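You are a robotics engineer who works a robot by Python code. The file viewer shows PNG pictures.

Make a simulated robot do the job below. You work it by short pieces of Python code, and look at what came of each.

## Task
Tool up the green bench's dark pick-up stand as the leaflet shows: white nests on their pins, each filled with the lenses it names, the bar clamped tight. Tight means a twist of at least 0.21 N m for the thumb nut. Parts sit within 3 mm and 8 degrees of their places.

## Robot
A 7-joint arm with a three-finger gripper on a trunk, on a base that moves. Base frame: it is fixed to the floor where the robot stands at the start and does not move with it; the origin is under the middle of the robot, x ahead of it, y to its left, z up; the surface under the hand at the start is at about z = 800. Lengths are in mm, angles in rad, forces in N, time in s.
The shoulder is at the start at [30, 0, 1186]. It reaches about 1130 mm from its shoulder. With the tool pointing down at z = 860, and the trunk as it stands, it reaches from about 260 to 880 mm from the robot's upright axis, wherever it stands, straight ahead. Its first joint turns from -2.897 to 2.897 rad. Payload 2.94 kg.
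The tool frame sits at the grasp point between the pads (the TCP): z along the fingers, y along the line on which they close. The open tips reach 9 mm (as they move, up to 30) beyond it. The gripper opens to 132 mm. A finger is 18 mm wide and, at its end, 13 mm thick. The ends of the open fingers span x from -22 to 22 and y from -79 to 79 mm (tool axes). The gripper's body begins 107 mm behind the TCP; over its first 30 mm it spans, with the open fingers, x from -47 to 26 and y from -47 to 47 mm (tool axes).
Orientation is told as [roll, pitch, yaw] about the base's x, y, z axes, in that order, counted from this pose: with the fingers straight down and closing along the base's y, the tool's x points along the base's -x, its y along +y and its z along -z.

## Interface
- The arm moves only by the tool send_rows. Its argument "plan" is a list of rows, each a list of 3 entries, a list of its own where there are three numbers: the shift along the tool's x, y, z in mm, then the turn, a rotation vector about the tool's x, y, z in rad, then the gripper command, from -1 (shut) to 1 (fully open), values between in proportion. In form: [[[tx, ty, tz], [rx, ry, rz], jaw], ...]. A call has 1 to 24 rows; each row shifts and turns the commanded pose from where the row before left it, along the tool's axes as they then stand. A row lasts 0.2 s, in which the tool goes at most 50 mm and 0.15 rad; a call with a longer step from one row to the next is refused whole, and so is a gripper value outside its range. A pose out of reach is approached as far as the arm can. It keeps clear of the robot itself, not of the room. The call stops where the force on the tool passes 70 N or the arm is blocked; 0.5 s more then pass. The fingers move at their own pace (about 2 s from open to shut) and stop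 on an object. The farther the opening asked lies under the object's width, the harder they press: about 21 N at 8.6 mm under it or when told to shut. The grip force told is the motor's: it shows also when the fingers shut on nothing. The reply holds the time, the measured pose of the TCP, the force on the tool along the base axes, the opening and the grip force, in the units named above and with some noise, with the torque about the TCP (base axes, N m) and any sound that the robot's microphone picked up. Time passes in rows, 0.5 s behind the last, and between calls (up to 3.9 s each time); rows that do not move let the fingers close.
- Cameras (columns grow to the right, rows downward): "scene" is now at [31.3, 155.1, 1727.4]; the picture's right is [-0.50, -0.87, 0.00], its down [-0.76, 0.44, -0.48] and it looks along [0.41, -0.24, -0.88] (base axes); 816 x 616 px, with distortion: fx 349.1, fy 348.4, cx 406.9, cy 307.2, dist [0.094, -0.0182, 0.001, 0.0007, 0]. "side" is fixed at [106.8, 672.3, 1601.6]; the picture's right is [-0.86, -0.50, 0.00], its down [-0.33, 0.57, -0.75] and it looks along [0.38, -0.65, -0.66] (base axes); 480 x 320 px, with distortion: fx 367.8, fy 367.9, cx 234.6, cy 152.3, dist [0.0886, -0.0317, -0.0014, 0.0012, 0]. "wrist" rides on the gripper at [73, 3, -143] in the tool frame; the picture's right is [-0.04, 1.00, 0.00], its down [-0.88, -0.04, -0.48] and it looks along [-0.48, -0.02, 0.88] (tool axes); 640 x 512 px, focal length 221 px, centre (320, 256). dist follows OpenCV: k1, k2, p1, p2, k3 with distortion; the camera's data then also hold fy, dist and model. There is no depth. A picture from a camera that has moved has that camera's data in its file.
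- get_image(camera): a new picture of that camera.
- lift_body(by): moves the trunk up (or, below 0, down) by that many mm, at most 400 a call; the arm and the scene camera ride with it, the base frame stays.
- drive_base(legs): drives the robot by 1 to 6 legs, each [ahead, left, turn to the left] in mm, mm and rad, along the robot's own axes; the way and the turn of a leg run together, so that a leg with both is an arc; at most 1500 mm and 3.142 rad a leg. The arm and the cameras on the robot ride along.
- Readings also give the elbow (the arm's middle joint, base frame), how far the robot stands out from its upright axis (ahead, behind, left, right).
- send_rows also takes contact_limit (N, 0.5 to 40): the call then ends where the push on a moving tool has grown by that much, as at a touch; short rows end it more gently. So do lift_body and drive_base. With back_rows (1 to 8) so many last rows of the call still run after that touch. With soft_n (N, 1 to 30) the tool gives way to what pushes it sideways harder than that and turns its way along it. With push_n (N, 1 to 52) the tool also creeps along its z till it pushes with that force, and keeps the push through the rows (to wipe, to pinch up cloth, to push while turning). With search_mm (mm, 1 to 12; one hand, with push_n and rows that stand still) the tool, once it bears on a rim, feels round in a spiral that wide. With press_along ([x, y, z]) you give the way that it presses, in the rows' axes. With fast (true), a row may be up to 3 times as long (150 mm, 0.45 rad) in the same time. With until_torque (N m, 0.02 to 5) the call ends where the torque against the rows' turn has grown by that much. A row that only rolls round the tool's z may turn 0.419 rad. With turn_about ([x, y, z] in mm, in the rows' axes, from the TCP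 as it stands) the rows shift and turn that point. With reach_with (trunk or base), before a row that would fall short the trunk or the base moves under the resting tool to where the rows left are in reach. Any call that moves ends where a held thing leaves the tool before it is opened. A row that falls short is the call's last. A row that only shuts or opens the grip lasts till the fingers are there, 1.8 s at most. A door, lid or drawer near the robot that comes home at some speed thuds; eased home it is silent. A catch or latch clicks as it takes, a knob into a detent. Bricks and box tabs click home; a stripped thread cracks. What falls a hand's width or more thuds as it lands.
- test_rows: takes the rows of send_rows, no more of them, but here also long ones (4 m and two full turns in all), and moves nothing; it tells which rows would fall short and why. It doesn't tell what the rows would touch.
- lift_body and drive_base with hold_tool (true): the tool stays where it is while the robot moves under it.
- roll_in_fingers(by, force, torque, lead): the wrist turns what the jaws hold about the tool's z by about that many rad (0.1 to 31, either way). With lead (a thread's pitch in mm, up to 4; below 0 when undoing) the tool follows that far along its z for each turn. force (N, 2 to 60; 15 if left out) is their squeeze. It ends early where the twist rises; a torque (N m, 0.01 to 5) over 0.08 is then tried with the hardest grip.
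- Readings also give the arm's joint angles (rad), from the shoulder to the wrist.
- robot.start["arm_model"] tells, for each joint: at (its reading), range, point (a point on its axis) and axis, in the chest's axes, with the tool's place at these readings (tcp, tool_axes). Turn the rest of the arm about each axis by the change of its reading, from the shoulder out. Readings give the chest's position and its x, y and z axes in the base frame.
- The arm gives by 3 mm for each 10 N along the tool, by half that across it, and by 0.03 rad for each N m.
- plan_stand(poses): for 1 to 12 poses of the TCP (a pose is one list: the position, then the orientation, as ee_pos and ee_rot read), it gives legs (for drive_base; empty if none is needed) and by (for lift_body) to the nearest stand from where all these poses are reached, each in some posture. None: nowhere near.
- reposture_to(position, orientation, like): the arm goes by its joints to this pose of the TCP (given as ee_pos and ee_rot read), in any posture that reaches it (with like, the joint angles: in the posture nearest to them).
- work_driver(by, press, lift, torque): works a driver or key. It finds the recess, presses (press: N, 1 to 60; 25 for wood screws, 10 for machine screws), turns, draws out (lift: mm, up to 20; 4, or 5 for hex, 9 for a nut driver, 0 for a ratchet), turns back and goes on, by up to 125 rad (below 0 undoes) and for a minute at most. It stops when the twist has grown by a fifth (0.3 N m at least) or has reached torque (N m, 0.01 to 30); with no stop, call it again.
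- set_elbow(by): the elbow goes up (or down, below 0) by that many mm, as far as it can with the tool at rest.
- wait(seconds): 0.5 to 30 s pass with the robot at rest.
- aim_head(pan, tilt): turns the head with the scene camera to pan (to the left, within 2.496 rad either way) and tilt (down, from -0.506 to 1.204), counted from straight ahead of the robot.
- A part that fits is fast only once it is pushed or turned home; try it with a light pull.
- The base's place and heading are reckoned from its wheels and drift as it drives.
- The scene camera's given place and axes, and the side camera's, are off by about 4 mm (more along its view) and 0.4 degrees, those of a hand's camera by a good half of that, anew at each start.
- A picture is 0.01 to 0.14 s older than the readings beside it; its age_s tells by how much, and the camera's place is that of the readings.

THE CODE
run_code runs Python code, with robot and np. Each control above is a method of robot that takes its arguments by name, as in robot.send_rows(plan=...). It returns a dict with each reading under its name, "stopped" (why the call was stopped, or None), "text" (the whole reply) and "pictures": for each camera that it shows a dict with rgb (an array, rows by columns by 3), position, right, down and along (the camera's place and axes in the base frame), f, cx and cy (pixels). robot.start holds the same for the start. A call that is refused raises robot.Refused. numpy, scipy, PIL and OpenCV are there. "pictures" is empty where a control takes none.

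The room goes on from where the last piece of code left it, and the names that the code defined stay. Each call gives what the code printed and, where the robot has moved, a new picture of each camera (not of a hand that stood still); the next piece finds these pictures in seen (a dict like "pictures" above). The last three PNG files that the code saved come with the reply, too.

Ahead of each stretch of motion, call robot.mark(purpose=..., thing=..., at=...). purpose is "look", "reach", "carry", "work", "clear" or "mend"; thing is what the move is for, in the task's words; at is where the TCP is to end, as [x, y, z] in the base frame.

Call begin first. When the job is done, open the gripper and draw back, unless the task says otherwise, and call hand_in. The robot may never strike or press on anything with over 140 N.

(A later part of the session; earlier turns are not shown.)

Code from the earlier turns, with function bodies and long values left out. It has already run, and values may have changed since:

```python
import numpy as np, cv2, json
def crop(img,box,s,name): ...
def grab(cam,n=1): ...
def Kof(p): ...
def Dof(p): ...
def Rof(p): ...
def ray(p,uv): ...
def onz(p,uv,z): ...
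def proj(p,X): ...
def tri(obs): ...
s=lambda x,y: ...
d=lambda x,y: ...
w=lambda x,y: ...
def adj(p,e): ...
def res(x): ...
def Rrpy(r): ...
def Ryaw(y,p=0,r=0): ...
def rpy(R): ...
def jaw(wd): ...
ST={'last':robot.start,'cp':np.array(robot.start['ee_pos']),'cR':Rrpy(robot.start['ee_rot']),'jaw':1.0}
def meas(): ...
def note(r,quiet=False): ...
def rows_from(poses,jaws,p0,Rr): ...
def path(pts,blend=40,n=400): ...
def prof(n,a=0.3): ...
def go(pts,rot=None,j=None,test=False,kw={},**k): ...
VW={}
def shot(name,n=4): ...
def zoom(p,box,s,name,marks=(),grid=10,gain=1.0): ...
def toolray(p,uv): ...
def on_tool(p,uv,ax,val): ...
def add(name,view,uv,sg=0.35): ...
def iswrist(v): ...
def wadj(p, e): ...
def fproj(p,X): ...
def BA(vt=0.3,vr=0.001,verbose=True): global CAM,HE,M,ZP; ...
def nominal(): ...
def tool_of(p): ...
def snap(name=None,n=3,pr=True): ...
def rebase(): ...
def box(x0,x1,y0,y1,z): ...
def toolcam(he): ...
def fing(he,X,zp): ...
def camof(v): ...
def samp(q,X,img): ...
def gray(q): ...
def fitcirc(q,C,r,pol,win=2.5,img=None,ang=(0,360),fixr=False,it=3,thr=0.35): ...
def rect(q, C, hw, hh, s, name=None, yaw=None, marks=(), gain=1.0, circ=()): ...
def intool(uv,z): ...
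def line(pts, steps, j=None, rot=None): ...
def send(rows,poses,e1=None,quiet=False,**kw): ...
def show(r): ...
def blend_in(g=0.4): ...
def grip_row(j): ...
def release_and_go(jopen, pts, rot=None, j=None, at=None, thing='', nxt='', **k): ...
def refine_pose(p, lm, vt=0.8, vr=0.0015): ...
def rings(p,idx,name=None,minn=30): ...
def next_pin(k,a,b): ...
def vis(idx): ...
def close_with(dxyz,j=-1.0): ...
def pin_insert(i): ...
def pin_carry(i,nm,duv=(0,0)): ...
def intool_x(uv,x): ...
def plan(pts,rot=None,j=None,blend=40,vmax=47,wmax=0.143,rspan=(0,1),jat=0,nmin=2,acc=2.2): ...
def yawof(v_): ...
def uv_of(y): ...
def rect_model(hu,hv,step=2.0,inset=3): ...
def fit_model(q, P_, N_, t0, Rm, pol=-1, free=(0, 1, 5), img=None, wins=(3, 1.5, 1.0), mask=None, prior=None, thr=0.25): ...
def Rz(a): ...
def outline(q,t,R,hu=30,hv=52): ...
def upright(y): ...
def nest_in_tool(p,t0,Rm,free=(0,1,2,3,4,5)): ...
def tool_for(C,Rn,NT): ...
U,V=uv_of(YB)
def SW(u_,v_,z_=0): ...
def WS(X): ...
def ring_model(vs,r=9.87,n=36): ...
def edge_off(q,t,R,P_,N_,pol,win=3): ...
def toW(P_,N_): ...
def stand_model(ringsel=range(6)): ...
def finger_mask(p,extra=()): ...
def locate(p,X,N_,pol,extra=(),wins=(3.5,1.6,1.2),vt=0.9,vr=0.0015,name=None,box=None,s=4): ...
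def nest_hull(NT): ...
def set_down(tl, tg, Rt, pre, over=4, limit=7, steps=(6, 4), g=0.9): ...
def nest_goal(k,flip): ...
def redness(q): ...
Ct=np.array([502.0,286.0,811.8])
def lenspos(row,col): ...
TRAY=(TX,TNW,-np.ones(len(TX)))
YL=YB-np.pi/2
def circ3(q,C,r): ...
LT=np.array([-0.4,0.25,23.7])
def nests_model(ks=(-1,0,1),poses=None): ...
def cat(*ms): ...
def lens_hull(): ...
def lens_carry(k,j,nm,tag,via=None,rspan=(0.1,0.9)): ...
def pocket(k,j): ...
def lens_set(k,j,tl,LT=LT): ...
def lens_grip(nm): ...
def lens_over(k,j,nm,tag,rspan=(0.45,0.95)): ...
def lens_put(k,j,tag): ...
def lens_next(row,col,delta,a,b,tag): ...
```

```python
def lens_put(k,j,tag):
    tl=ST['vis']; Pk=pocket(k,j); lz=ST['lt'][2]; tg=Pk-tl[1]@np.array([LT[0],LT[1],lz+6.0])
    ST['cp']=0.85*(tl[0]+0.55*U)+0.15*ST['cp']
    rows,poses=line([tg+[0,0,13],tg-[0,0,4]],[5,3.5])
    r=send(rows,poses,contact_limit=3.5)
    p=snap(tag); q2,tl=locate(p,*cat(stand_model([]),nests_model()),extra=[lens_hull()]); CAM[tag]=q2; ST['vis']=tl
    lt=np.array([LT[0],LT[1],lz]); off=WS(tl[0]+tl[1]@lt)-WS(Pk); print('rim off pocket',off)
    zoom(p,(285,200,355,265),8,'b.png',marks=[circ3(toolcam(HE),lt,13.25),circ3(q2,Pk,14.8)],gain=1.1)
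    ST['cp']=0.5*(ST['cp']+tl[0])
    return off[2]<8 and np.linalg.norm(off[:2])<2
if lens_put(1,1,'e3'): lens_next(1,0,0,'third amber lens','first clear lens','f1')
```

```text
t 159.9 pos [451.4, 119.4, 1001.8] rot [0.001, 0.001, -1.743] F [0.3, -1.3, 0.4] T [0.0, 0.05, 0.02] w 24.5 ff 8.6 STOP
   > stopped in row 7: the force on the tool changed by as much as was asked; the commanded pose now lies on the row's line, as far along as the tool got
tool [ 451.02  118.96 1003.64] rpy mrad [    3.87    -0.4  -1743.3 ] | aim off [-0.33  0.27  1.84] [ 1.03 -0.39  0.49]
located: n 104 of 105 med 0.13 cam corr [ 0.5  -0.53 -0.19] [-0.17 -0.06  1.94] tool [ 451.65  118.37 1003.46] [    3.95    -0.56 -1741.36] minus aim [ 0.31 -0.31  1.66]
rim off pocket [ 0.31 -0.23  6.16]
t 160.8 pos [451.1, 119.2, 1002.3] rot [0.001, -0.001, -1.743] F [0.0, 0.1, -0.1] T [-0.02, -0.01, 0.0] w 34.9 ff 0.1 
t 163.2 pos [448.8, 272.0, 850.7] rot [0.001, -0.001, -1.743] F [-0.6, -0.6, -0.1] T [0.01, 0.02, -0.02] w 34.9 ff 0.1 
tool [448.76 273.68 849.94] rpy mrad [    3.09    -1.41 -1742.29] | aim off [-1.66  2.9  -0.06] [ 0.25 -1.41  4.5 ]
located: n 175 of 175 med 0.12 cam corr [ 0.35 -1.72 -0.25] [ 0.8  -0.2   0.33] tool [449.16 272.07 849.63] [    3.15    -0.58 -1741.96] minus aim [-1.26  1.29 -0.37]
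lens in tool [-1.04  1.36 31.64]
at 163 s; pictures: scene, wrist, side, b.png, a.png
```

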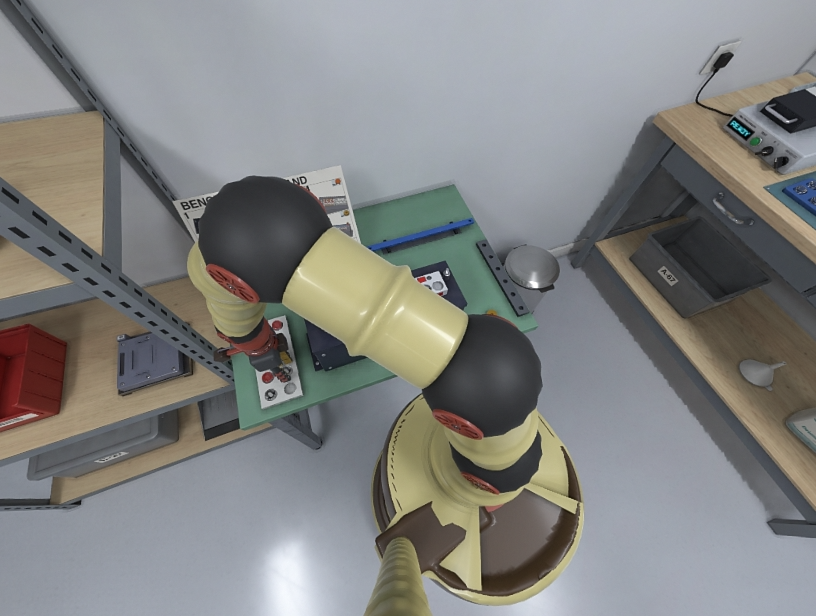

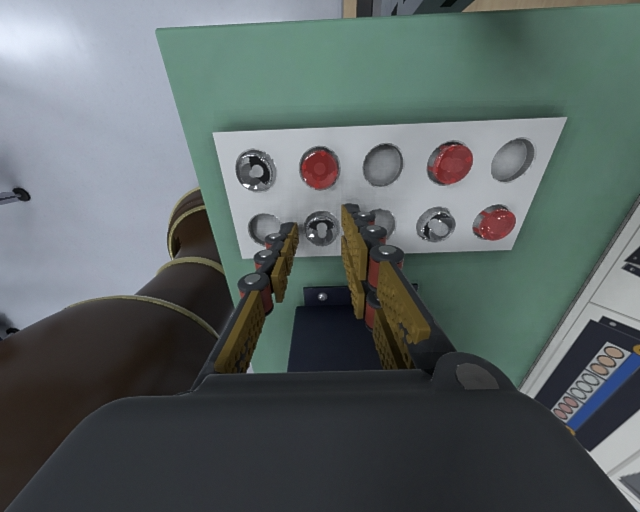

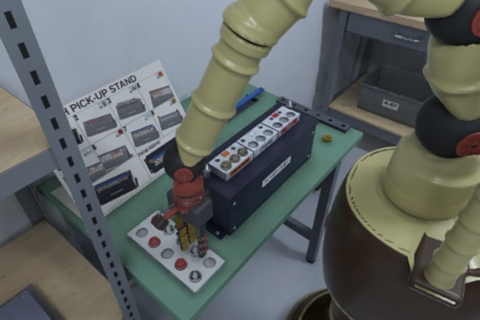

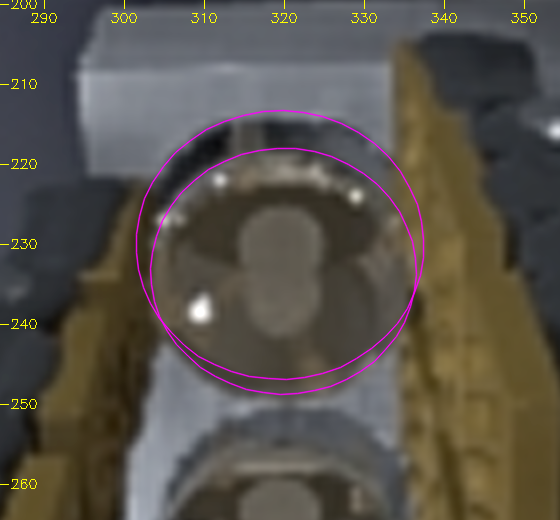

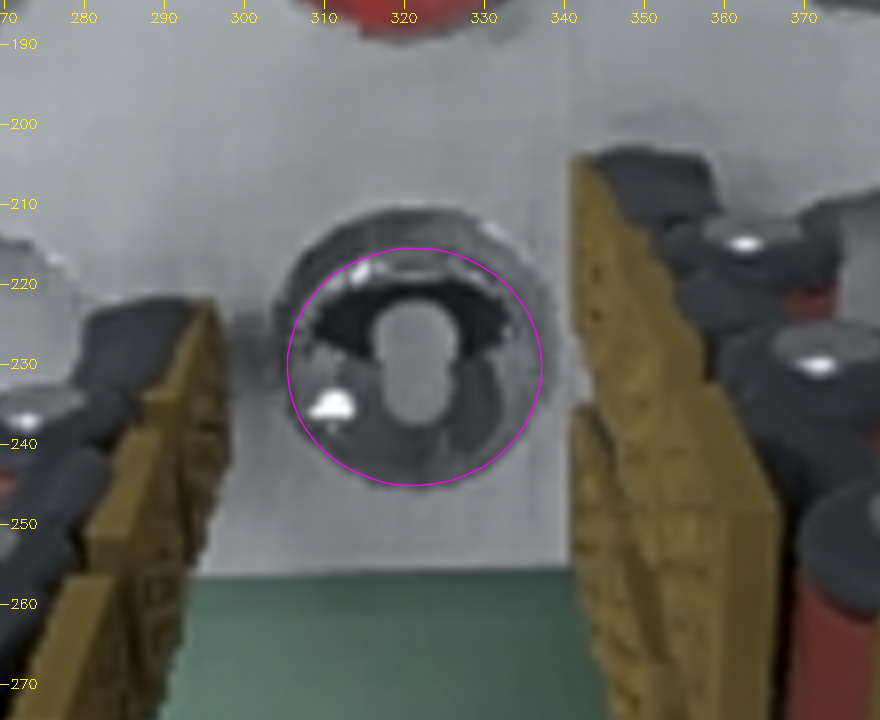

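```python
if lens_grip('first clear lens'): lens_over(0,-1,'first clear lens','f2')
```

```text
t 164.8 pos [451.1, 270.6, 843.6] rot [0.004, 0.0, -1.745] F [0.0, -0.6, 2.1] T [0.01, -0.04, 0.0] w 25.3 ff 8.8 
tool [449.96 269.21 843.04] rpy mrad [    2.48     0.16 -1746.11] | aim off [-0.21 -2.03  1.14] [-0.37  0.16  0.68]
located: n 175 of 175 med 0.13 cam corr [ 0.69  0.2  -0.07] [ 1.33 -0.32  0.06] tool [450.7  269.59 842.88] [    2.56     1.53 -1746.05] minus aim [ 0.52 -1.65  0.98]
lens in tool [ 1.08 -0.54 24.88]
t 168.7 pos [421.6, -52.4, 1024.3] rot [0.002, 0.0, -1.745] F [-0.3, -0.5, -0.5] T [0.01, 0.0, 0.01] w 25.3 ff 9.4 
tool [ 421.73  -52.53 1024.32] rpy mrad [    2.45    -2.31 -1746.91] | aim off [ 0.5  -0.62 -0.68] [-0.39 -2.31 -3.12]
located: n 190 of 190 med 0.13 cam corr [ 1.1   1.56 -0.98] [1.28 0.31 0.92] tool [ 422.85  -50.8  1023.26] [    1.92    -1.11 -1745.98] minus aim [ 1.62  1.11 -1.74]
lens off pocket [ 1.7   0.95 24.64]
at 169 s; pictures: scene, wrist, side, b.png, a.png
```

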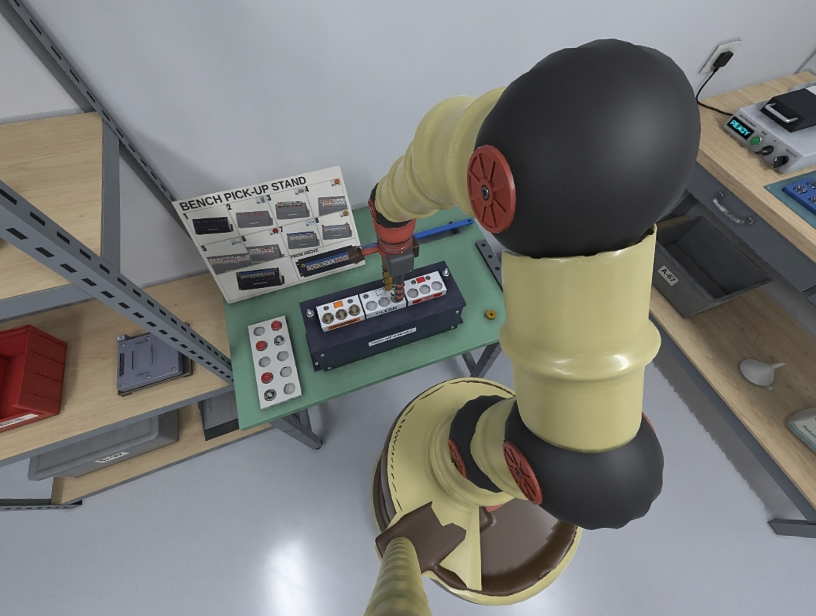

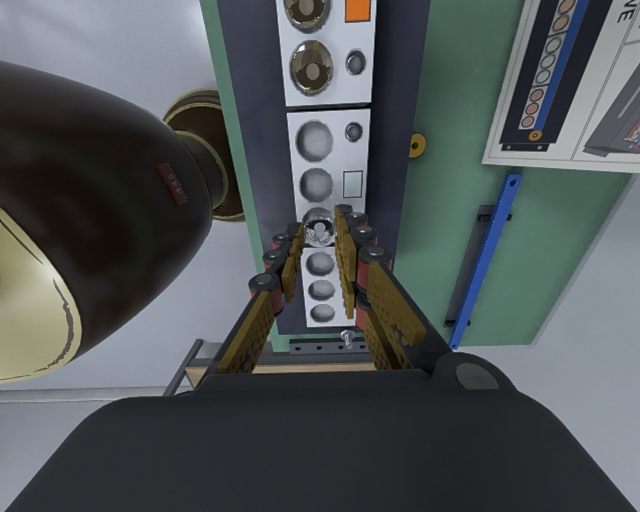

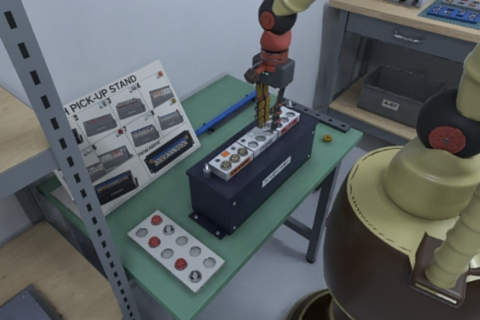

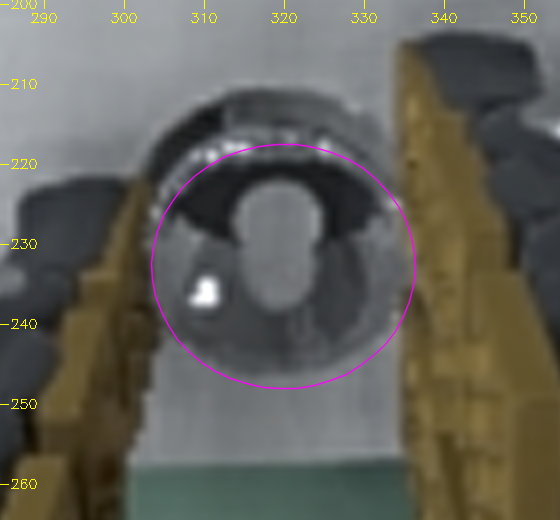

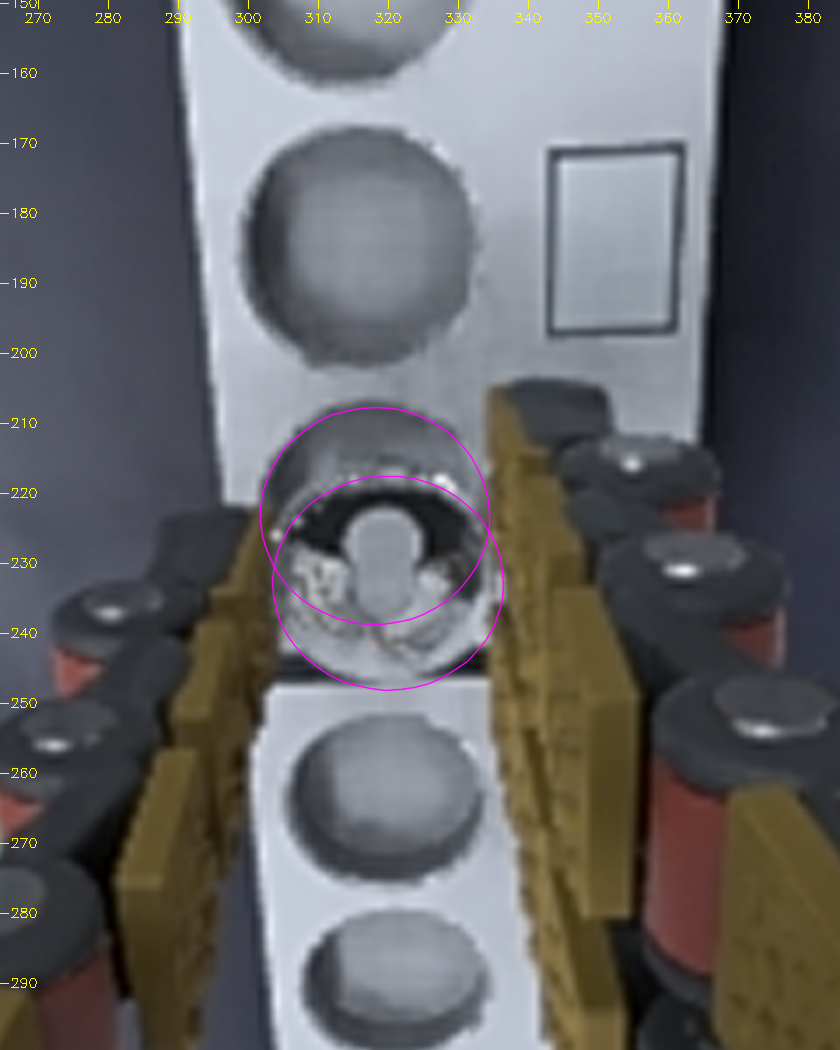

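```python
q2=CAM['f2']
offs=[]
for k,j in((0,1),(0,0),(-1,1),(-1,0)):
    C,r_,n=fitcirc(q2,pocket(k,j),14.1,1); print('pocket',k,j,WS(C)-WS(pocket(k,j)),round(r_,2),n)
def lens_put(k,j,tag,dv=0):
    tl=ST['vis']; Pk=pocket(k,j)+dv*V; lt=np.array([ST['lt'][0]-0.1,0.15,ST['lt'][2]]); tg=Pk-tl[1]@(lt+[0,0,6.0])
    ST['cp']=0.9*(tl[0]+0.3*U)+0.1*ST['cp']
    rows,poses=line([tg+[0,0,13],tg-[0,0,4]],[4.5,3.5])
    r=send(rows,poses,contact_limit=3.5)
    p=snap(tag); q2,tl=locate(p,*cat(stand_model([]),nests_model()),extra=[lens_hull()]); CAM[tag]=q2; ST['vis']=tl
    off=WS(tl[0]+tl[1]@lt)-WS(Pk); print('rim off pocket',off)
    zoom(p,(285,200,355,265),8,'b.png',marks=[circ3(toolcam(HE),lt,13.25),circ3(q2,Pk,14.8)],gain=1.1)
    ST['cp']=0.5*(ST['cp']+tl[0])
    return off[2]<8 and np.linalg.norm(off[:2])<2
```

```text
pocket 0 1 [-0.06  1.14  0.  ] 13.82 54
pocket 0 0 [-0.58  1.31  0.  ] 14.07 50
pocket -1 1 [-0.47  0.83  0.  ] 14.08 52
pocket -1 0 [-0.26  0.75  0.  ] 14.15 53
at 169 s; pictures: none, as the robot has not moved
```

```python
EMPTY=[(k,j) for k in(0,-1) for j in(-1,0,1)]
def pockets_model(skip=()):
    th=np.linspace(0,2*np.pi,40,endpoint=False); e=np.c_[np.cos(th),np.sin(th),0*th]; ps=[a for a in EMPTY if a not in skip]
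    if not ps: return np.zeros((0,3)),np.zeros((0,3)),np.zeros(0)
    X=np.vstack([pocket(*a)-0.25*U+14.05*e for a in ps]); return X,np.vstack([e]*len(ps)),np.ones(len(X))
def gaps_model():
    a=np.arange(-44,9,2.); Xs=[];Ns=[]
    for v_,sg in((56,-1),(52,1),(-52,-1),(-56,1)):
        Xs.append(np.c_[a,v_+sg*0.1+0*a,24+0*a]); Ns.append(np.tile([0,sg,0.],(len(a),1)))
    X,N_=toW(np.vstack(Xs),np.vstack(Ns)); return X,N_,-np.ones(len(X))
def top_model(skip=()): return cat(stand_model([]),nests_model(),gaps_model(),pockets_model(skip))
def lens_over(k,j,nm,tag,rspan=(0.45,0.95)):
    c=ST['cp'].copy(); Pk=pocket(k,j); lt=np.array([ST['lt'][0]-0.1,0.15,ST['lt'][2]]); a=Pk-Ryaw(YL)@np.array([lt[0],lt[1],0])
    robot.mark(purpose='carry',thing=nm,at=(a+[0,0,30]).tolist())
    go([np.r_[c[:2],1048],np.r_[a[:2],1048],np.r_[a[:2],1025]],upright(YL+0.003),None,blend=[70,20],rspan=rspan,acc=2.6)
    p=snap(tag); q2,tl=locate(p,*top_model([(k,j)]),extra=[lens_hull()],wins=(2.5,1.6,1.2)); CAM[tag]=q2; ST['vis']=tl
    print('lens off pocket',WS(tl[0]+tl[1]@lt)-WS(Pk))
    zoom(p,(265,150,385,300),7,'a.png',marks=[circ3(toolcam(HE),lt,13.25),circ3(q2,Pk,14.8)],gain=1.1)
def lens_put(k,j,tag):
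    tl=ST['vis']; Pk=pocket(k,j); lt=np.array([ST['lt'][0]-0.1,0.15,ST['lt'][2]]); tg=Pk-tl[1]@(lt+[0,0,6.0])
    ST['cp']=0.9*(tl[0]+0.3*U)+0.1*ST['cp']
    rows,poses=line([tg+[0,0,13],tg-[0,0,4]],[4.5,3.5])
    r=send(rows,poses,contact_limit=3.5)
    if (k,j) in EMPTY: EMPTY.remove((k,j))
    p=snap(tag); q2,tl=locate(p,*top_model(),extra=[lens_hull()],wins=(2.5,1.6,1.2)); CAM[tag]=q2; ST['vis']=tl
    off=WS(tl[0]+tl[1]@lt)-WS(Pk); print('rim off pocket',off)
    zoom(p,(285,200,355,265),8,'b.png',marks=[circ3(toolcam(HE),lt,13.25),circ3(q2,Pk,14.8)],gain=1.1)
    ST['cp']=0.5*(ST['cp']+tl[0])
    return off[2]<8 and np.linalg.norm(off[:2])<2
q2,tl=locate(VW['f2'],*top_model([(0,-1)]),extra=[lens_hull()],wins=(2.5,1.6,1.2),name='c.png',box=(200,0,440,370),s=3); ST['vis']=tl
if lens_put(0,-1,'f3'): lens_next(0,1,0,'first clear lens','second clear lens','g1')
```

```text
located: n 384 of 425 med 0.15 cam corr [ 0.84 -0.21 -1.08] [ 4.43 -0.03  0.69] tool [ 422.63  -52.14 1022.95] [    1.71     2.05 -1746.21] minus aim [ 1.39 -0.22 -2.05]
t 170.8 pos [420.1, -53.1, 1004.0] rot [0.004, 0.0, -1.745] F [0.0, -0.4, 1.9] T [-0.01, -0.01, 0.01] w 25.3 ff 9.2 STOP
   > stopped in row 7: the force on the tool changed by as much as was asked; the commanded pose now lies on the row's line, as far along as the tool got
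tool [ 419.53  -54.77 1004.44] rpy mrad [    2.76     0.05 -1747.06] | aim off [-1.32 -1.86  0.44] [-0.08  0.06 -3.28]
located: n 359 of 416 med 0.19 cam corr [ 0.85  0.56 -0.57] [2.38 0.38 0.97] tool [ 420.4   -53.89 1003.71] [    1.98     2.32 -1746.09] minus aim [-0.46 -0.98 -0.29]
rim off pocket [-0.28 -1.05  5.09]
t 172.0 pos [418.8, -53.2, 1004.7] rot [0.002, 0.0, -1.745] F [-0.9, 0.7, 0.5] T [0.0, -0.01, 0.0] w 35.2 ff 0.0 
t 175.6 pos [413.2, 326.1, 850.1] rot [0.002, 0.0, -1.745] F [-1.0, -0.6, -0.5] T [-0.03, 0.04, 0.03] w 35.2 ff 0.1 
tool [412.91 326.04 848.8 ] rpy mrad [    3.11    -0.37 -1745.18] | aim off [ 1.39 -0.54 -1.2 ] [ 0.26 -0.37  1.6 ]
located: n 152 of 152 med 0.13 cam corr [ 0.01 -0.32  0.47] [ 0.2  -0.25 -0.13] tool [412.95 325.75 849.25] [    3.32    -0.13 -1745.31] minus aim [ 1.43 -0.83 -0.75]
lens in tool [ 0.57 -1.65 31.25]
at 176 s; pictures: scene, wrist, side, c.png, b.png, a.png
```

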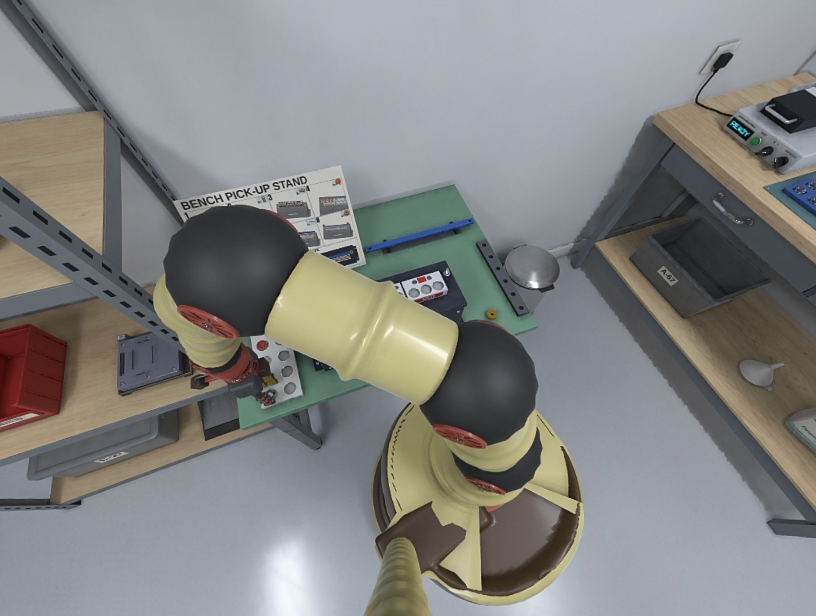

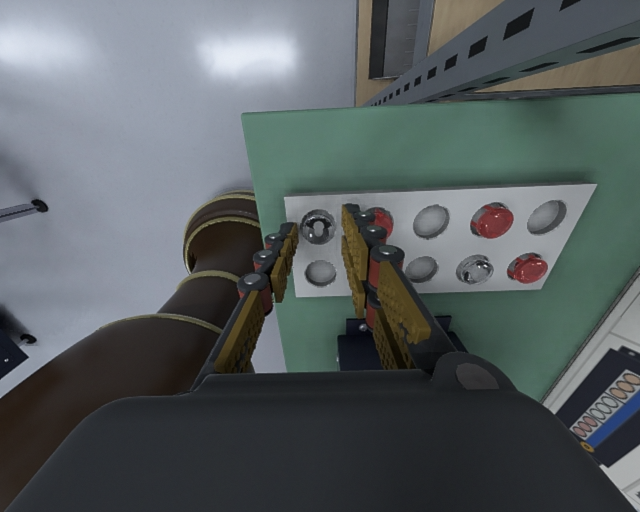

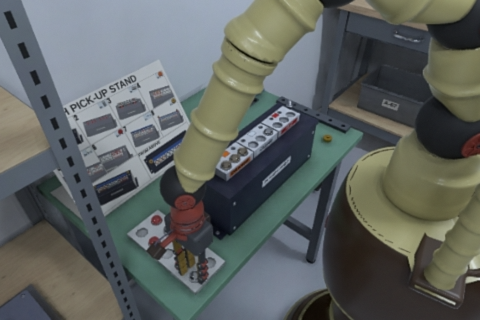

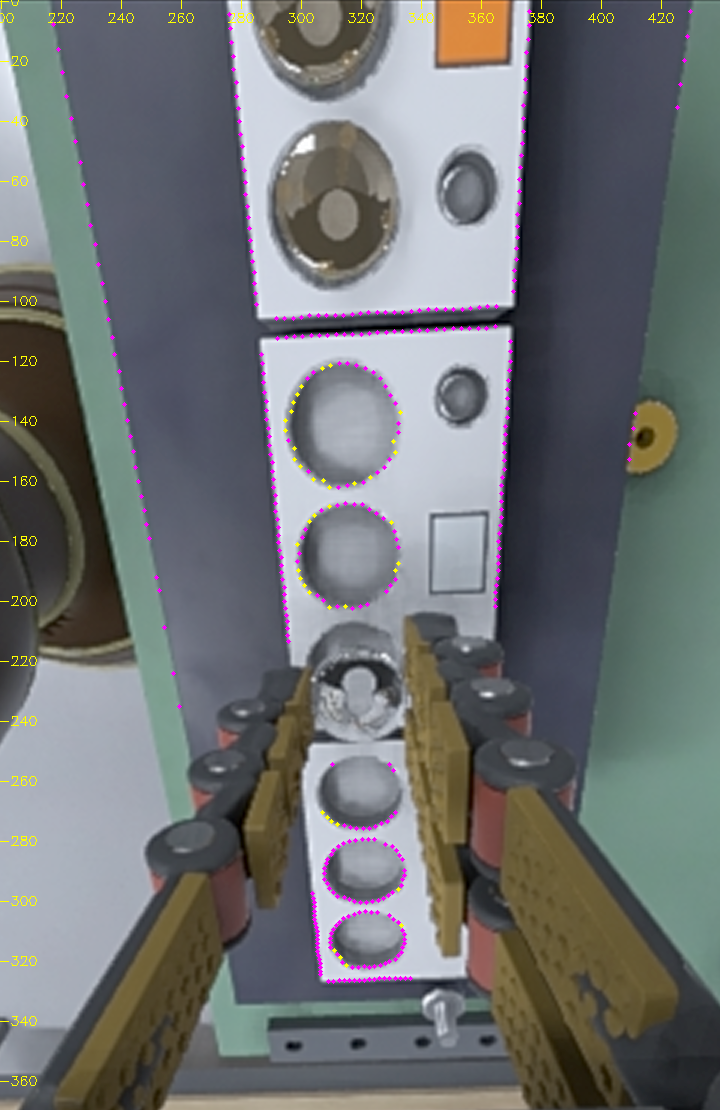

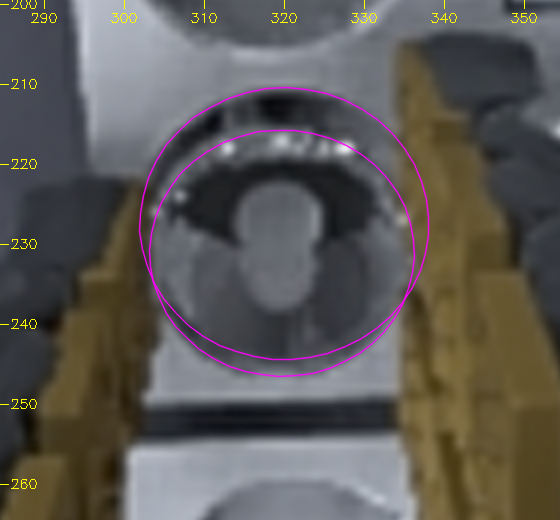

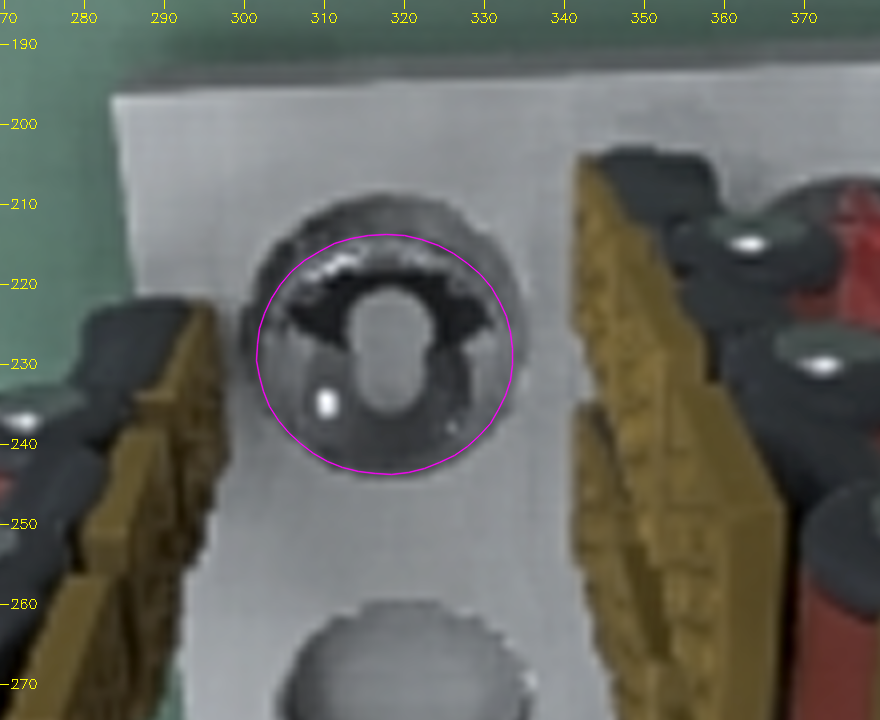

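```python
if lens_grip('second clear lens'): lens_over(0,0,'second clear lens','g2')
```

```text
t 177.7 pos [409.6, 328.1, 842.8] rot [0.003, 0.002, -1.747] F [0.1, 0.5, 3.0] T [-0.01, 0.03, 0.0] w 25.5 ff 10.2 
tool [410.39 327.91 843.49] rpy mrad [    0.72     2.33 -1746.99] | aim off [-0.88  0.88  1.59] [-2.13  2.33 -0.2 ]
located: n 145 of 145 med 0.13 cam corr [ 0.2  -0.96 -0.54] [ 2.18 -1.61  0.69] tool [410.86 327.25 842.78] [    1.92     4.76 -1746.29] minus aim [-0.4   0.22  0.88]
lens in tool [-0.66  0.72 24.78]
t 181.0 pos [425.5, -18.4, 1024.7] rot [0.002, -0.001, -1.747] F [1.0, 0.1, 1.1] T [-0.03, -0.02, 0.03] w 25.5 ff 9.7 
tool [ 423.62  -18.49 1025.26] rpy mrad [    2.59    -1.58 -1746.71] | aim off [-3.31  0.75  0.26] [-0.25 -1.57 -2.92]
located: n 433 of 454 med 0.15 cam corr [ 1.85  0.42 -0.38] [ 1.76 -0.61  0.69] tool [ 425.6   -17.84 1024.76] [    2.89     0.26 -1746.02] minus aim [-1.33  1.4  -0.24]
lens off pocket [-1.48  1.16 26.23]
at 181 s; pictures: scene, wrist, side, b.png, a.png
```

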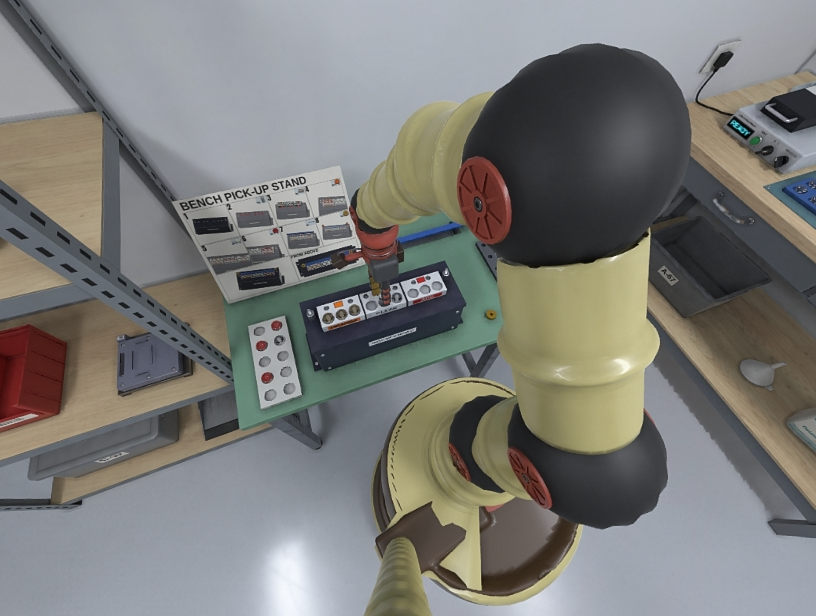

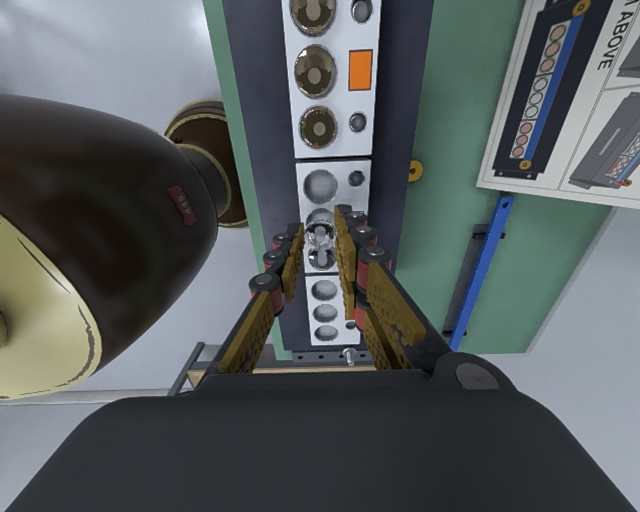

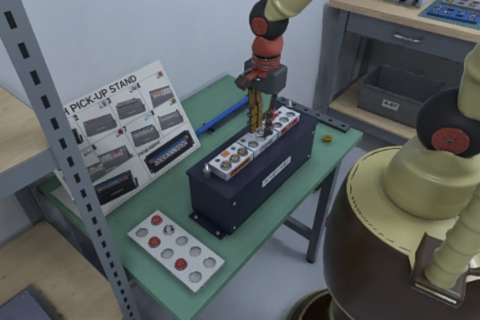

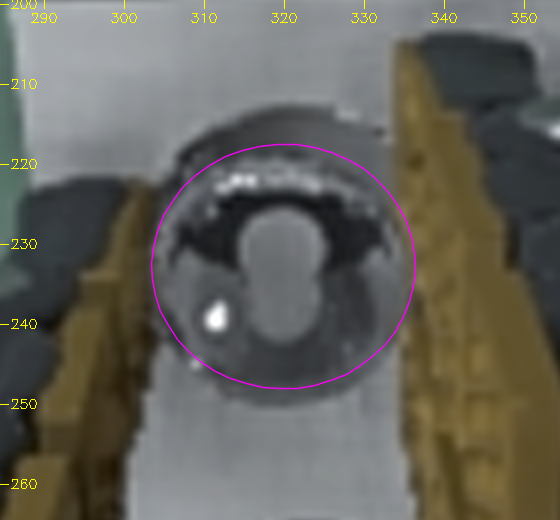

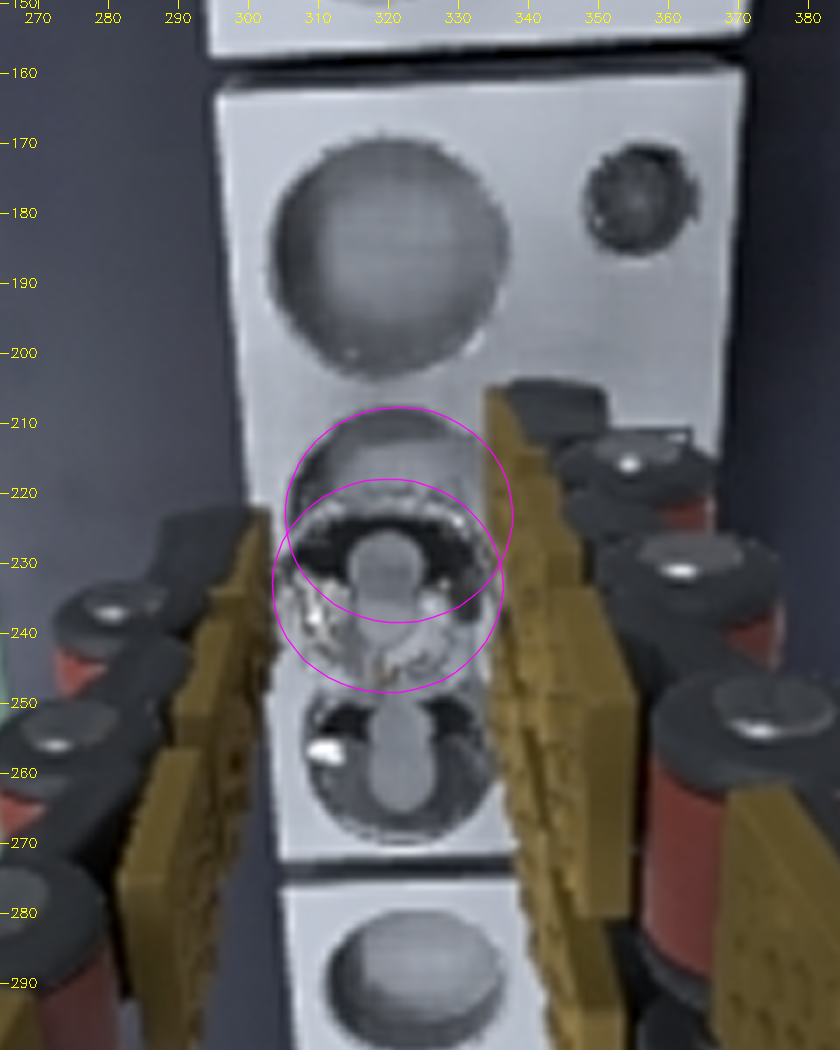

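```python
ST['lt']=np.array([-1.8,0.15,24.8])
def lens_grip(nm):
    tl=ST['vis']; L=ST['L']; ST['cp']=0.75*tl[0]+0.25*ST['cp']
    tg=np.r_[L[:2],0]-tl[1]@np.array([-0.2,LT[1],23.7]); tg[2]=Ct[2]+30.4
    robot.mark(purpose='reach',thing=nm,at=tg.tolist())
    rows,poses=line([tg],[4.5]); rows.append(grip_row(jaw(20))); poses.append(poses[-1])
    r=send(rows,poses)
    p=snap(); q2,tl=locate(p,*TRAY); ST['vis']=tl; lt=tl[1].T@(L+[0,0,6.2]-tl[0])
    tc=dict(toolcam(HE)); tc['flt']=p['flt']
    C,r_,n=fitcirc(tc,[lt[0],0.15,lt[2]],13.55,1,win=3,ang=(140,220),fixr=True)
    print('lens in tool by tray',lt,'by its rim',C,n)
    if n>35 and abs(C[0]-lt[0])<2.5: lt[0]=C[0]+0.1
    ST['lt']=lt
    zoom(p,(285,200,355,265),8,'b.png',marks=[circ3(tc,[lt[0]-0.1,0.15,lt[2]],13.25)],gain=1.1)
    ST['cp']=0.5*(ST['cp']+tl[0])
    return 23.5<r['width']<27 and lt[2]<26
if lens_put(0,0,'g3'): lens_next(3,0,0,'second clear lens','third clear lens','i1')
```

```text
t 183.1 pos [425.0, -17.8, 1003.9] rot [0.002, -0.001, -1.747] F [-0.7, -0.8, 2.2] T [-0.02, 0.01, 0.0] w 25.5 ff 9.5 STOP
   > stopped in row 7: the force on the tool changed by as much as was asked; the commanded pose now lies on the row's line, as far along as the tool got
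tool [ 425.87  -18.02 1004.74] rpy mrad [    4.08    -1.57 -1747.34] | aim off [-1.16  0.1   0.84] [ 1.23 -1.57 -3.55]
located: n 394 of 434 med 0.16 cam corr [ 0.91 -0.6  -0.83] [2.45 0.01 1.34] tool [ 426.86  -18.29 1003.74] [    3.64     0.84 -1746.  ] minus aim [-0.17 -0.18 -0.16]
rim off pocket [-0.13 -0.19  5.19]
t 184.1 pos [426.4, -18.6, 1005.3] rot [0.002, -0.002, -1.747] F [0.3, 0.1, 0.0] T [0.02, -0.01, 0.0] w 35.2 ff 0.1 
t 187.1 pos [545.7, 255.2, 850.9] rot [0.001, -0.002, -1.747] F [1.0, -0.1, 0.2] T [0.0, 0.0, 0.01] w 35.2 ff 0.2 
tool [545.29 255.27 849.89] rpy mrad [    3.39    -1.94 -1748.54] | aim off [ 0.16  1.39 -0.11] [ 0.55 -1.94 -1.75]
located: n 177 of 177 med 0.14 cam corr [ 0.83 -1.31  0.28] [1.22 0.27 2.12] tool [546.23 254.09 850.09] [    2.91    -0.79 -1746.42] minus aim [1.1  0.22 0.09]
lens in tool [-0.38 -1.14 32.09]
at 187 s; pictures: scene, wrist, side, b.png, a.png
```

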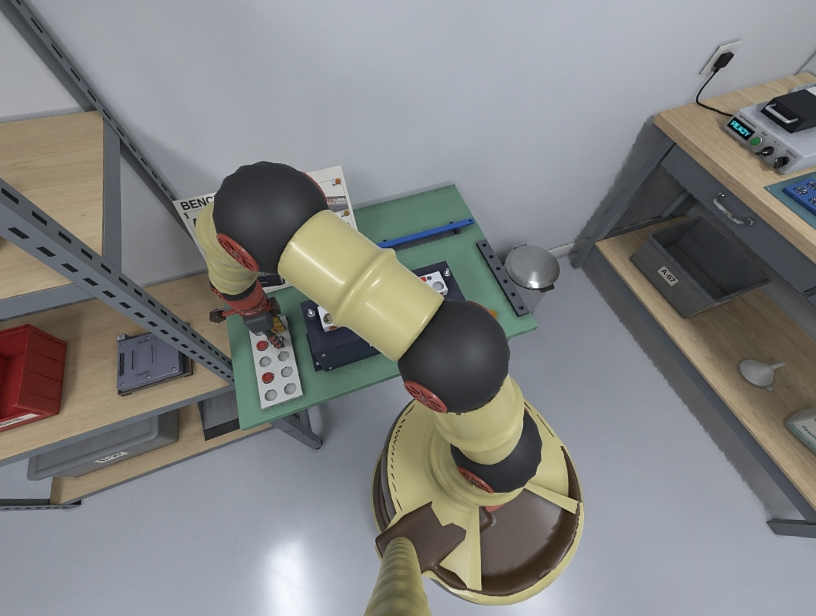

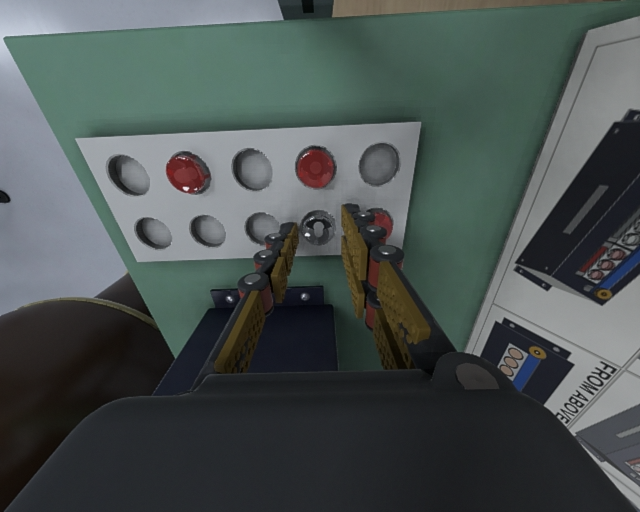

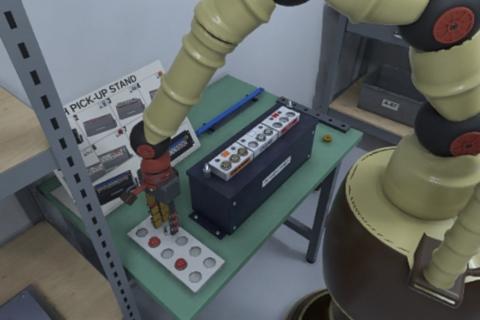

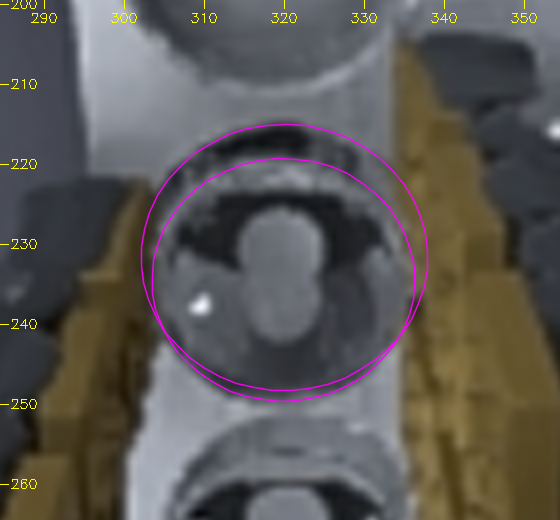

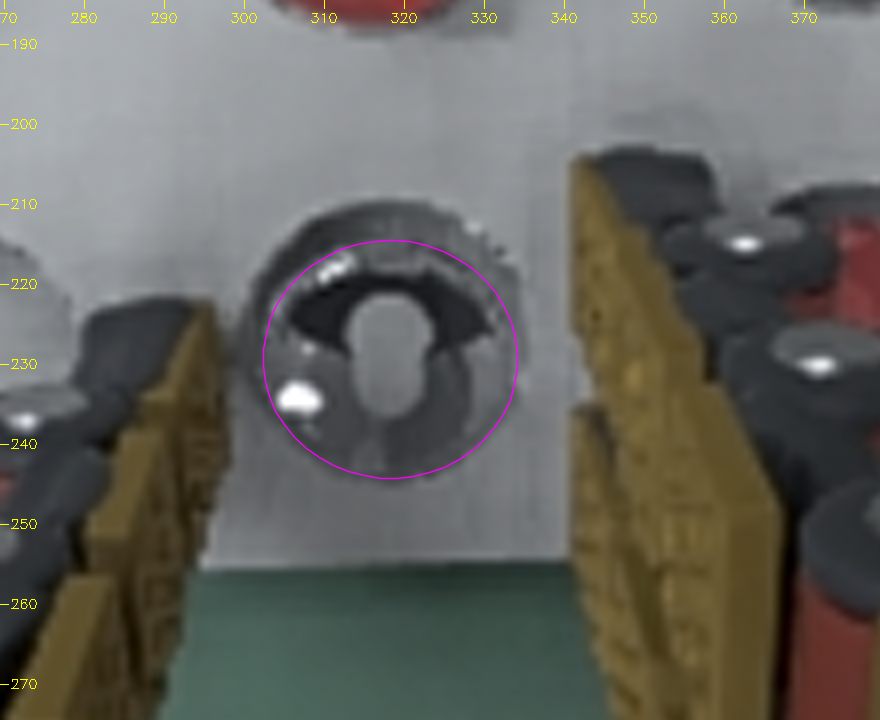

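```python
if lens_grip('third clear lens'): lens_over(0,1,'third clear lens','i2')
```

```text
t 190.0 pos [542.9, 254.4, 844.7] rot [0.005, 0.007, -1.747] F [0.3, -0.9, -0.4] T [-0.03, 0.03, 0.0] w 24.5 ff 8.4 
tool [542.84 254.63 844.53] rpy mrad [    3.71     4.38 -1747.87] | aim off [-2.01  0.48  2.33] [ 0.86  4.38 -1.09]
located: n 173 of 173 med 0.12 cam corr [ 0.82 -1.16 -0.08] [ 0.88 -1.04  1.39] tool [543.9  253.57 844.38] [    4.57     5.44 -1746.48] minus aim [-0.96 -0.58  2.18]
lens in tool by tray [ 0.37  1.04 26.39] by its rim [ 0.22  0.65 26.39] 28
at 190 s; pictures: scene, wrist, side, b.png
```

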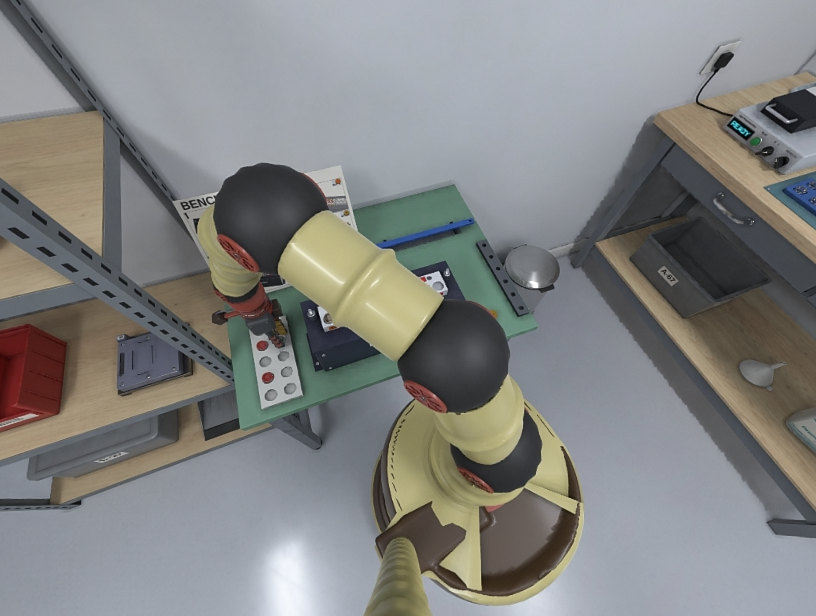

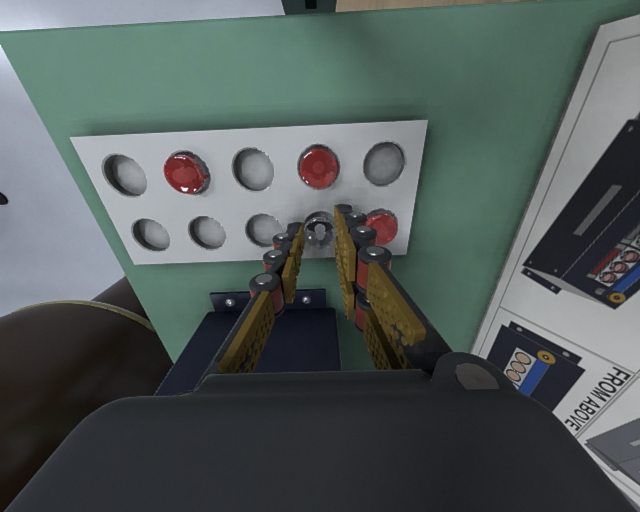

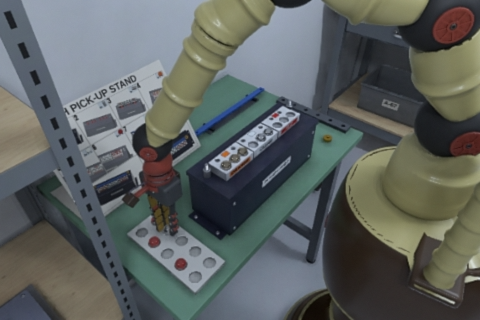

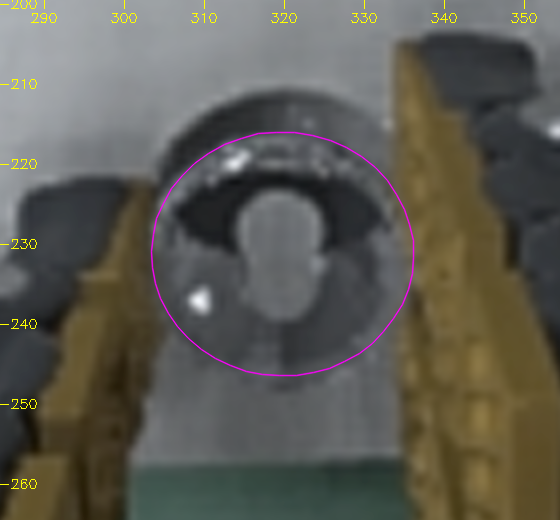

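```python
ST['lt']=np.array([0.0,0.15,26.4])
lens_over(0,1,'third clear lens','i2')
```

```text
t 193.0 pos [430.7, 10.9, 1025.4] rot [0.002, 0.005, -1.749] F [0.3, 0.4, 0.1] T [0.02, 0.01, 0.03] w 24.5 ff 8.0 
tool [ 429.73   11.82 1025.28] rpy mrad [    3.26     3.77 -1747.21] | aim off [-2.78 -0.18  0.28] [ 0.42  3.78 -3.43]
located: n 445 of 446 med 0.16 cam corr [ 0.78 -0.15 -0.1 ] [1.01 0.6  1.42] tool [ 430.52   11.79 1025.13] [    2.49     4.66 -1745.8 ] minus aim [-1.99 -0.21  0.13]
lens off pocket [-1.86 -0.44 24.98]
at 193 s; pictures: scene, wrist, side, a.png
```

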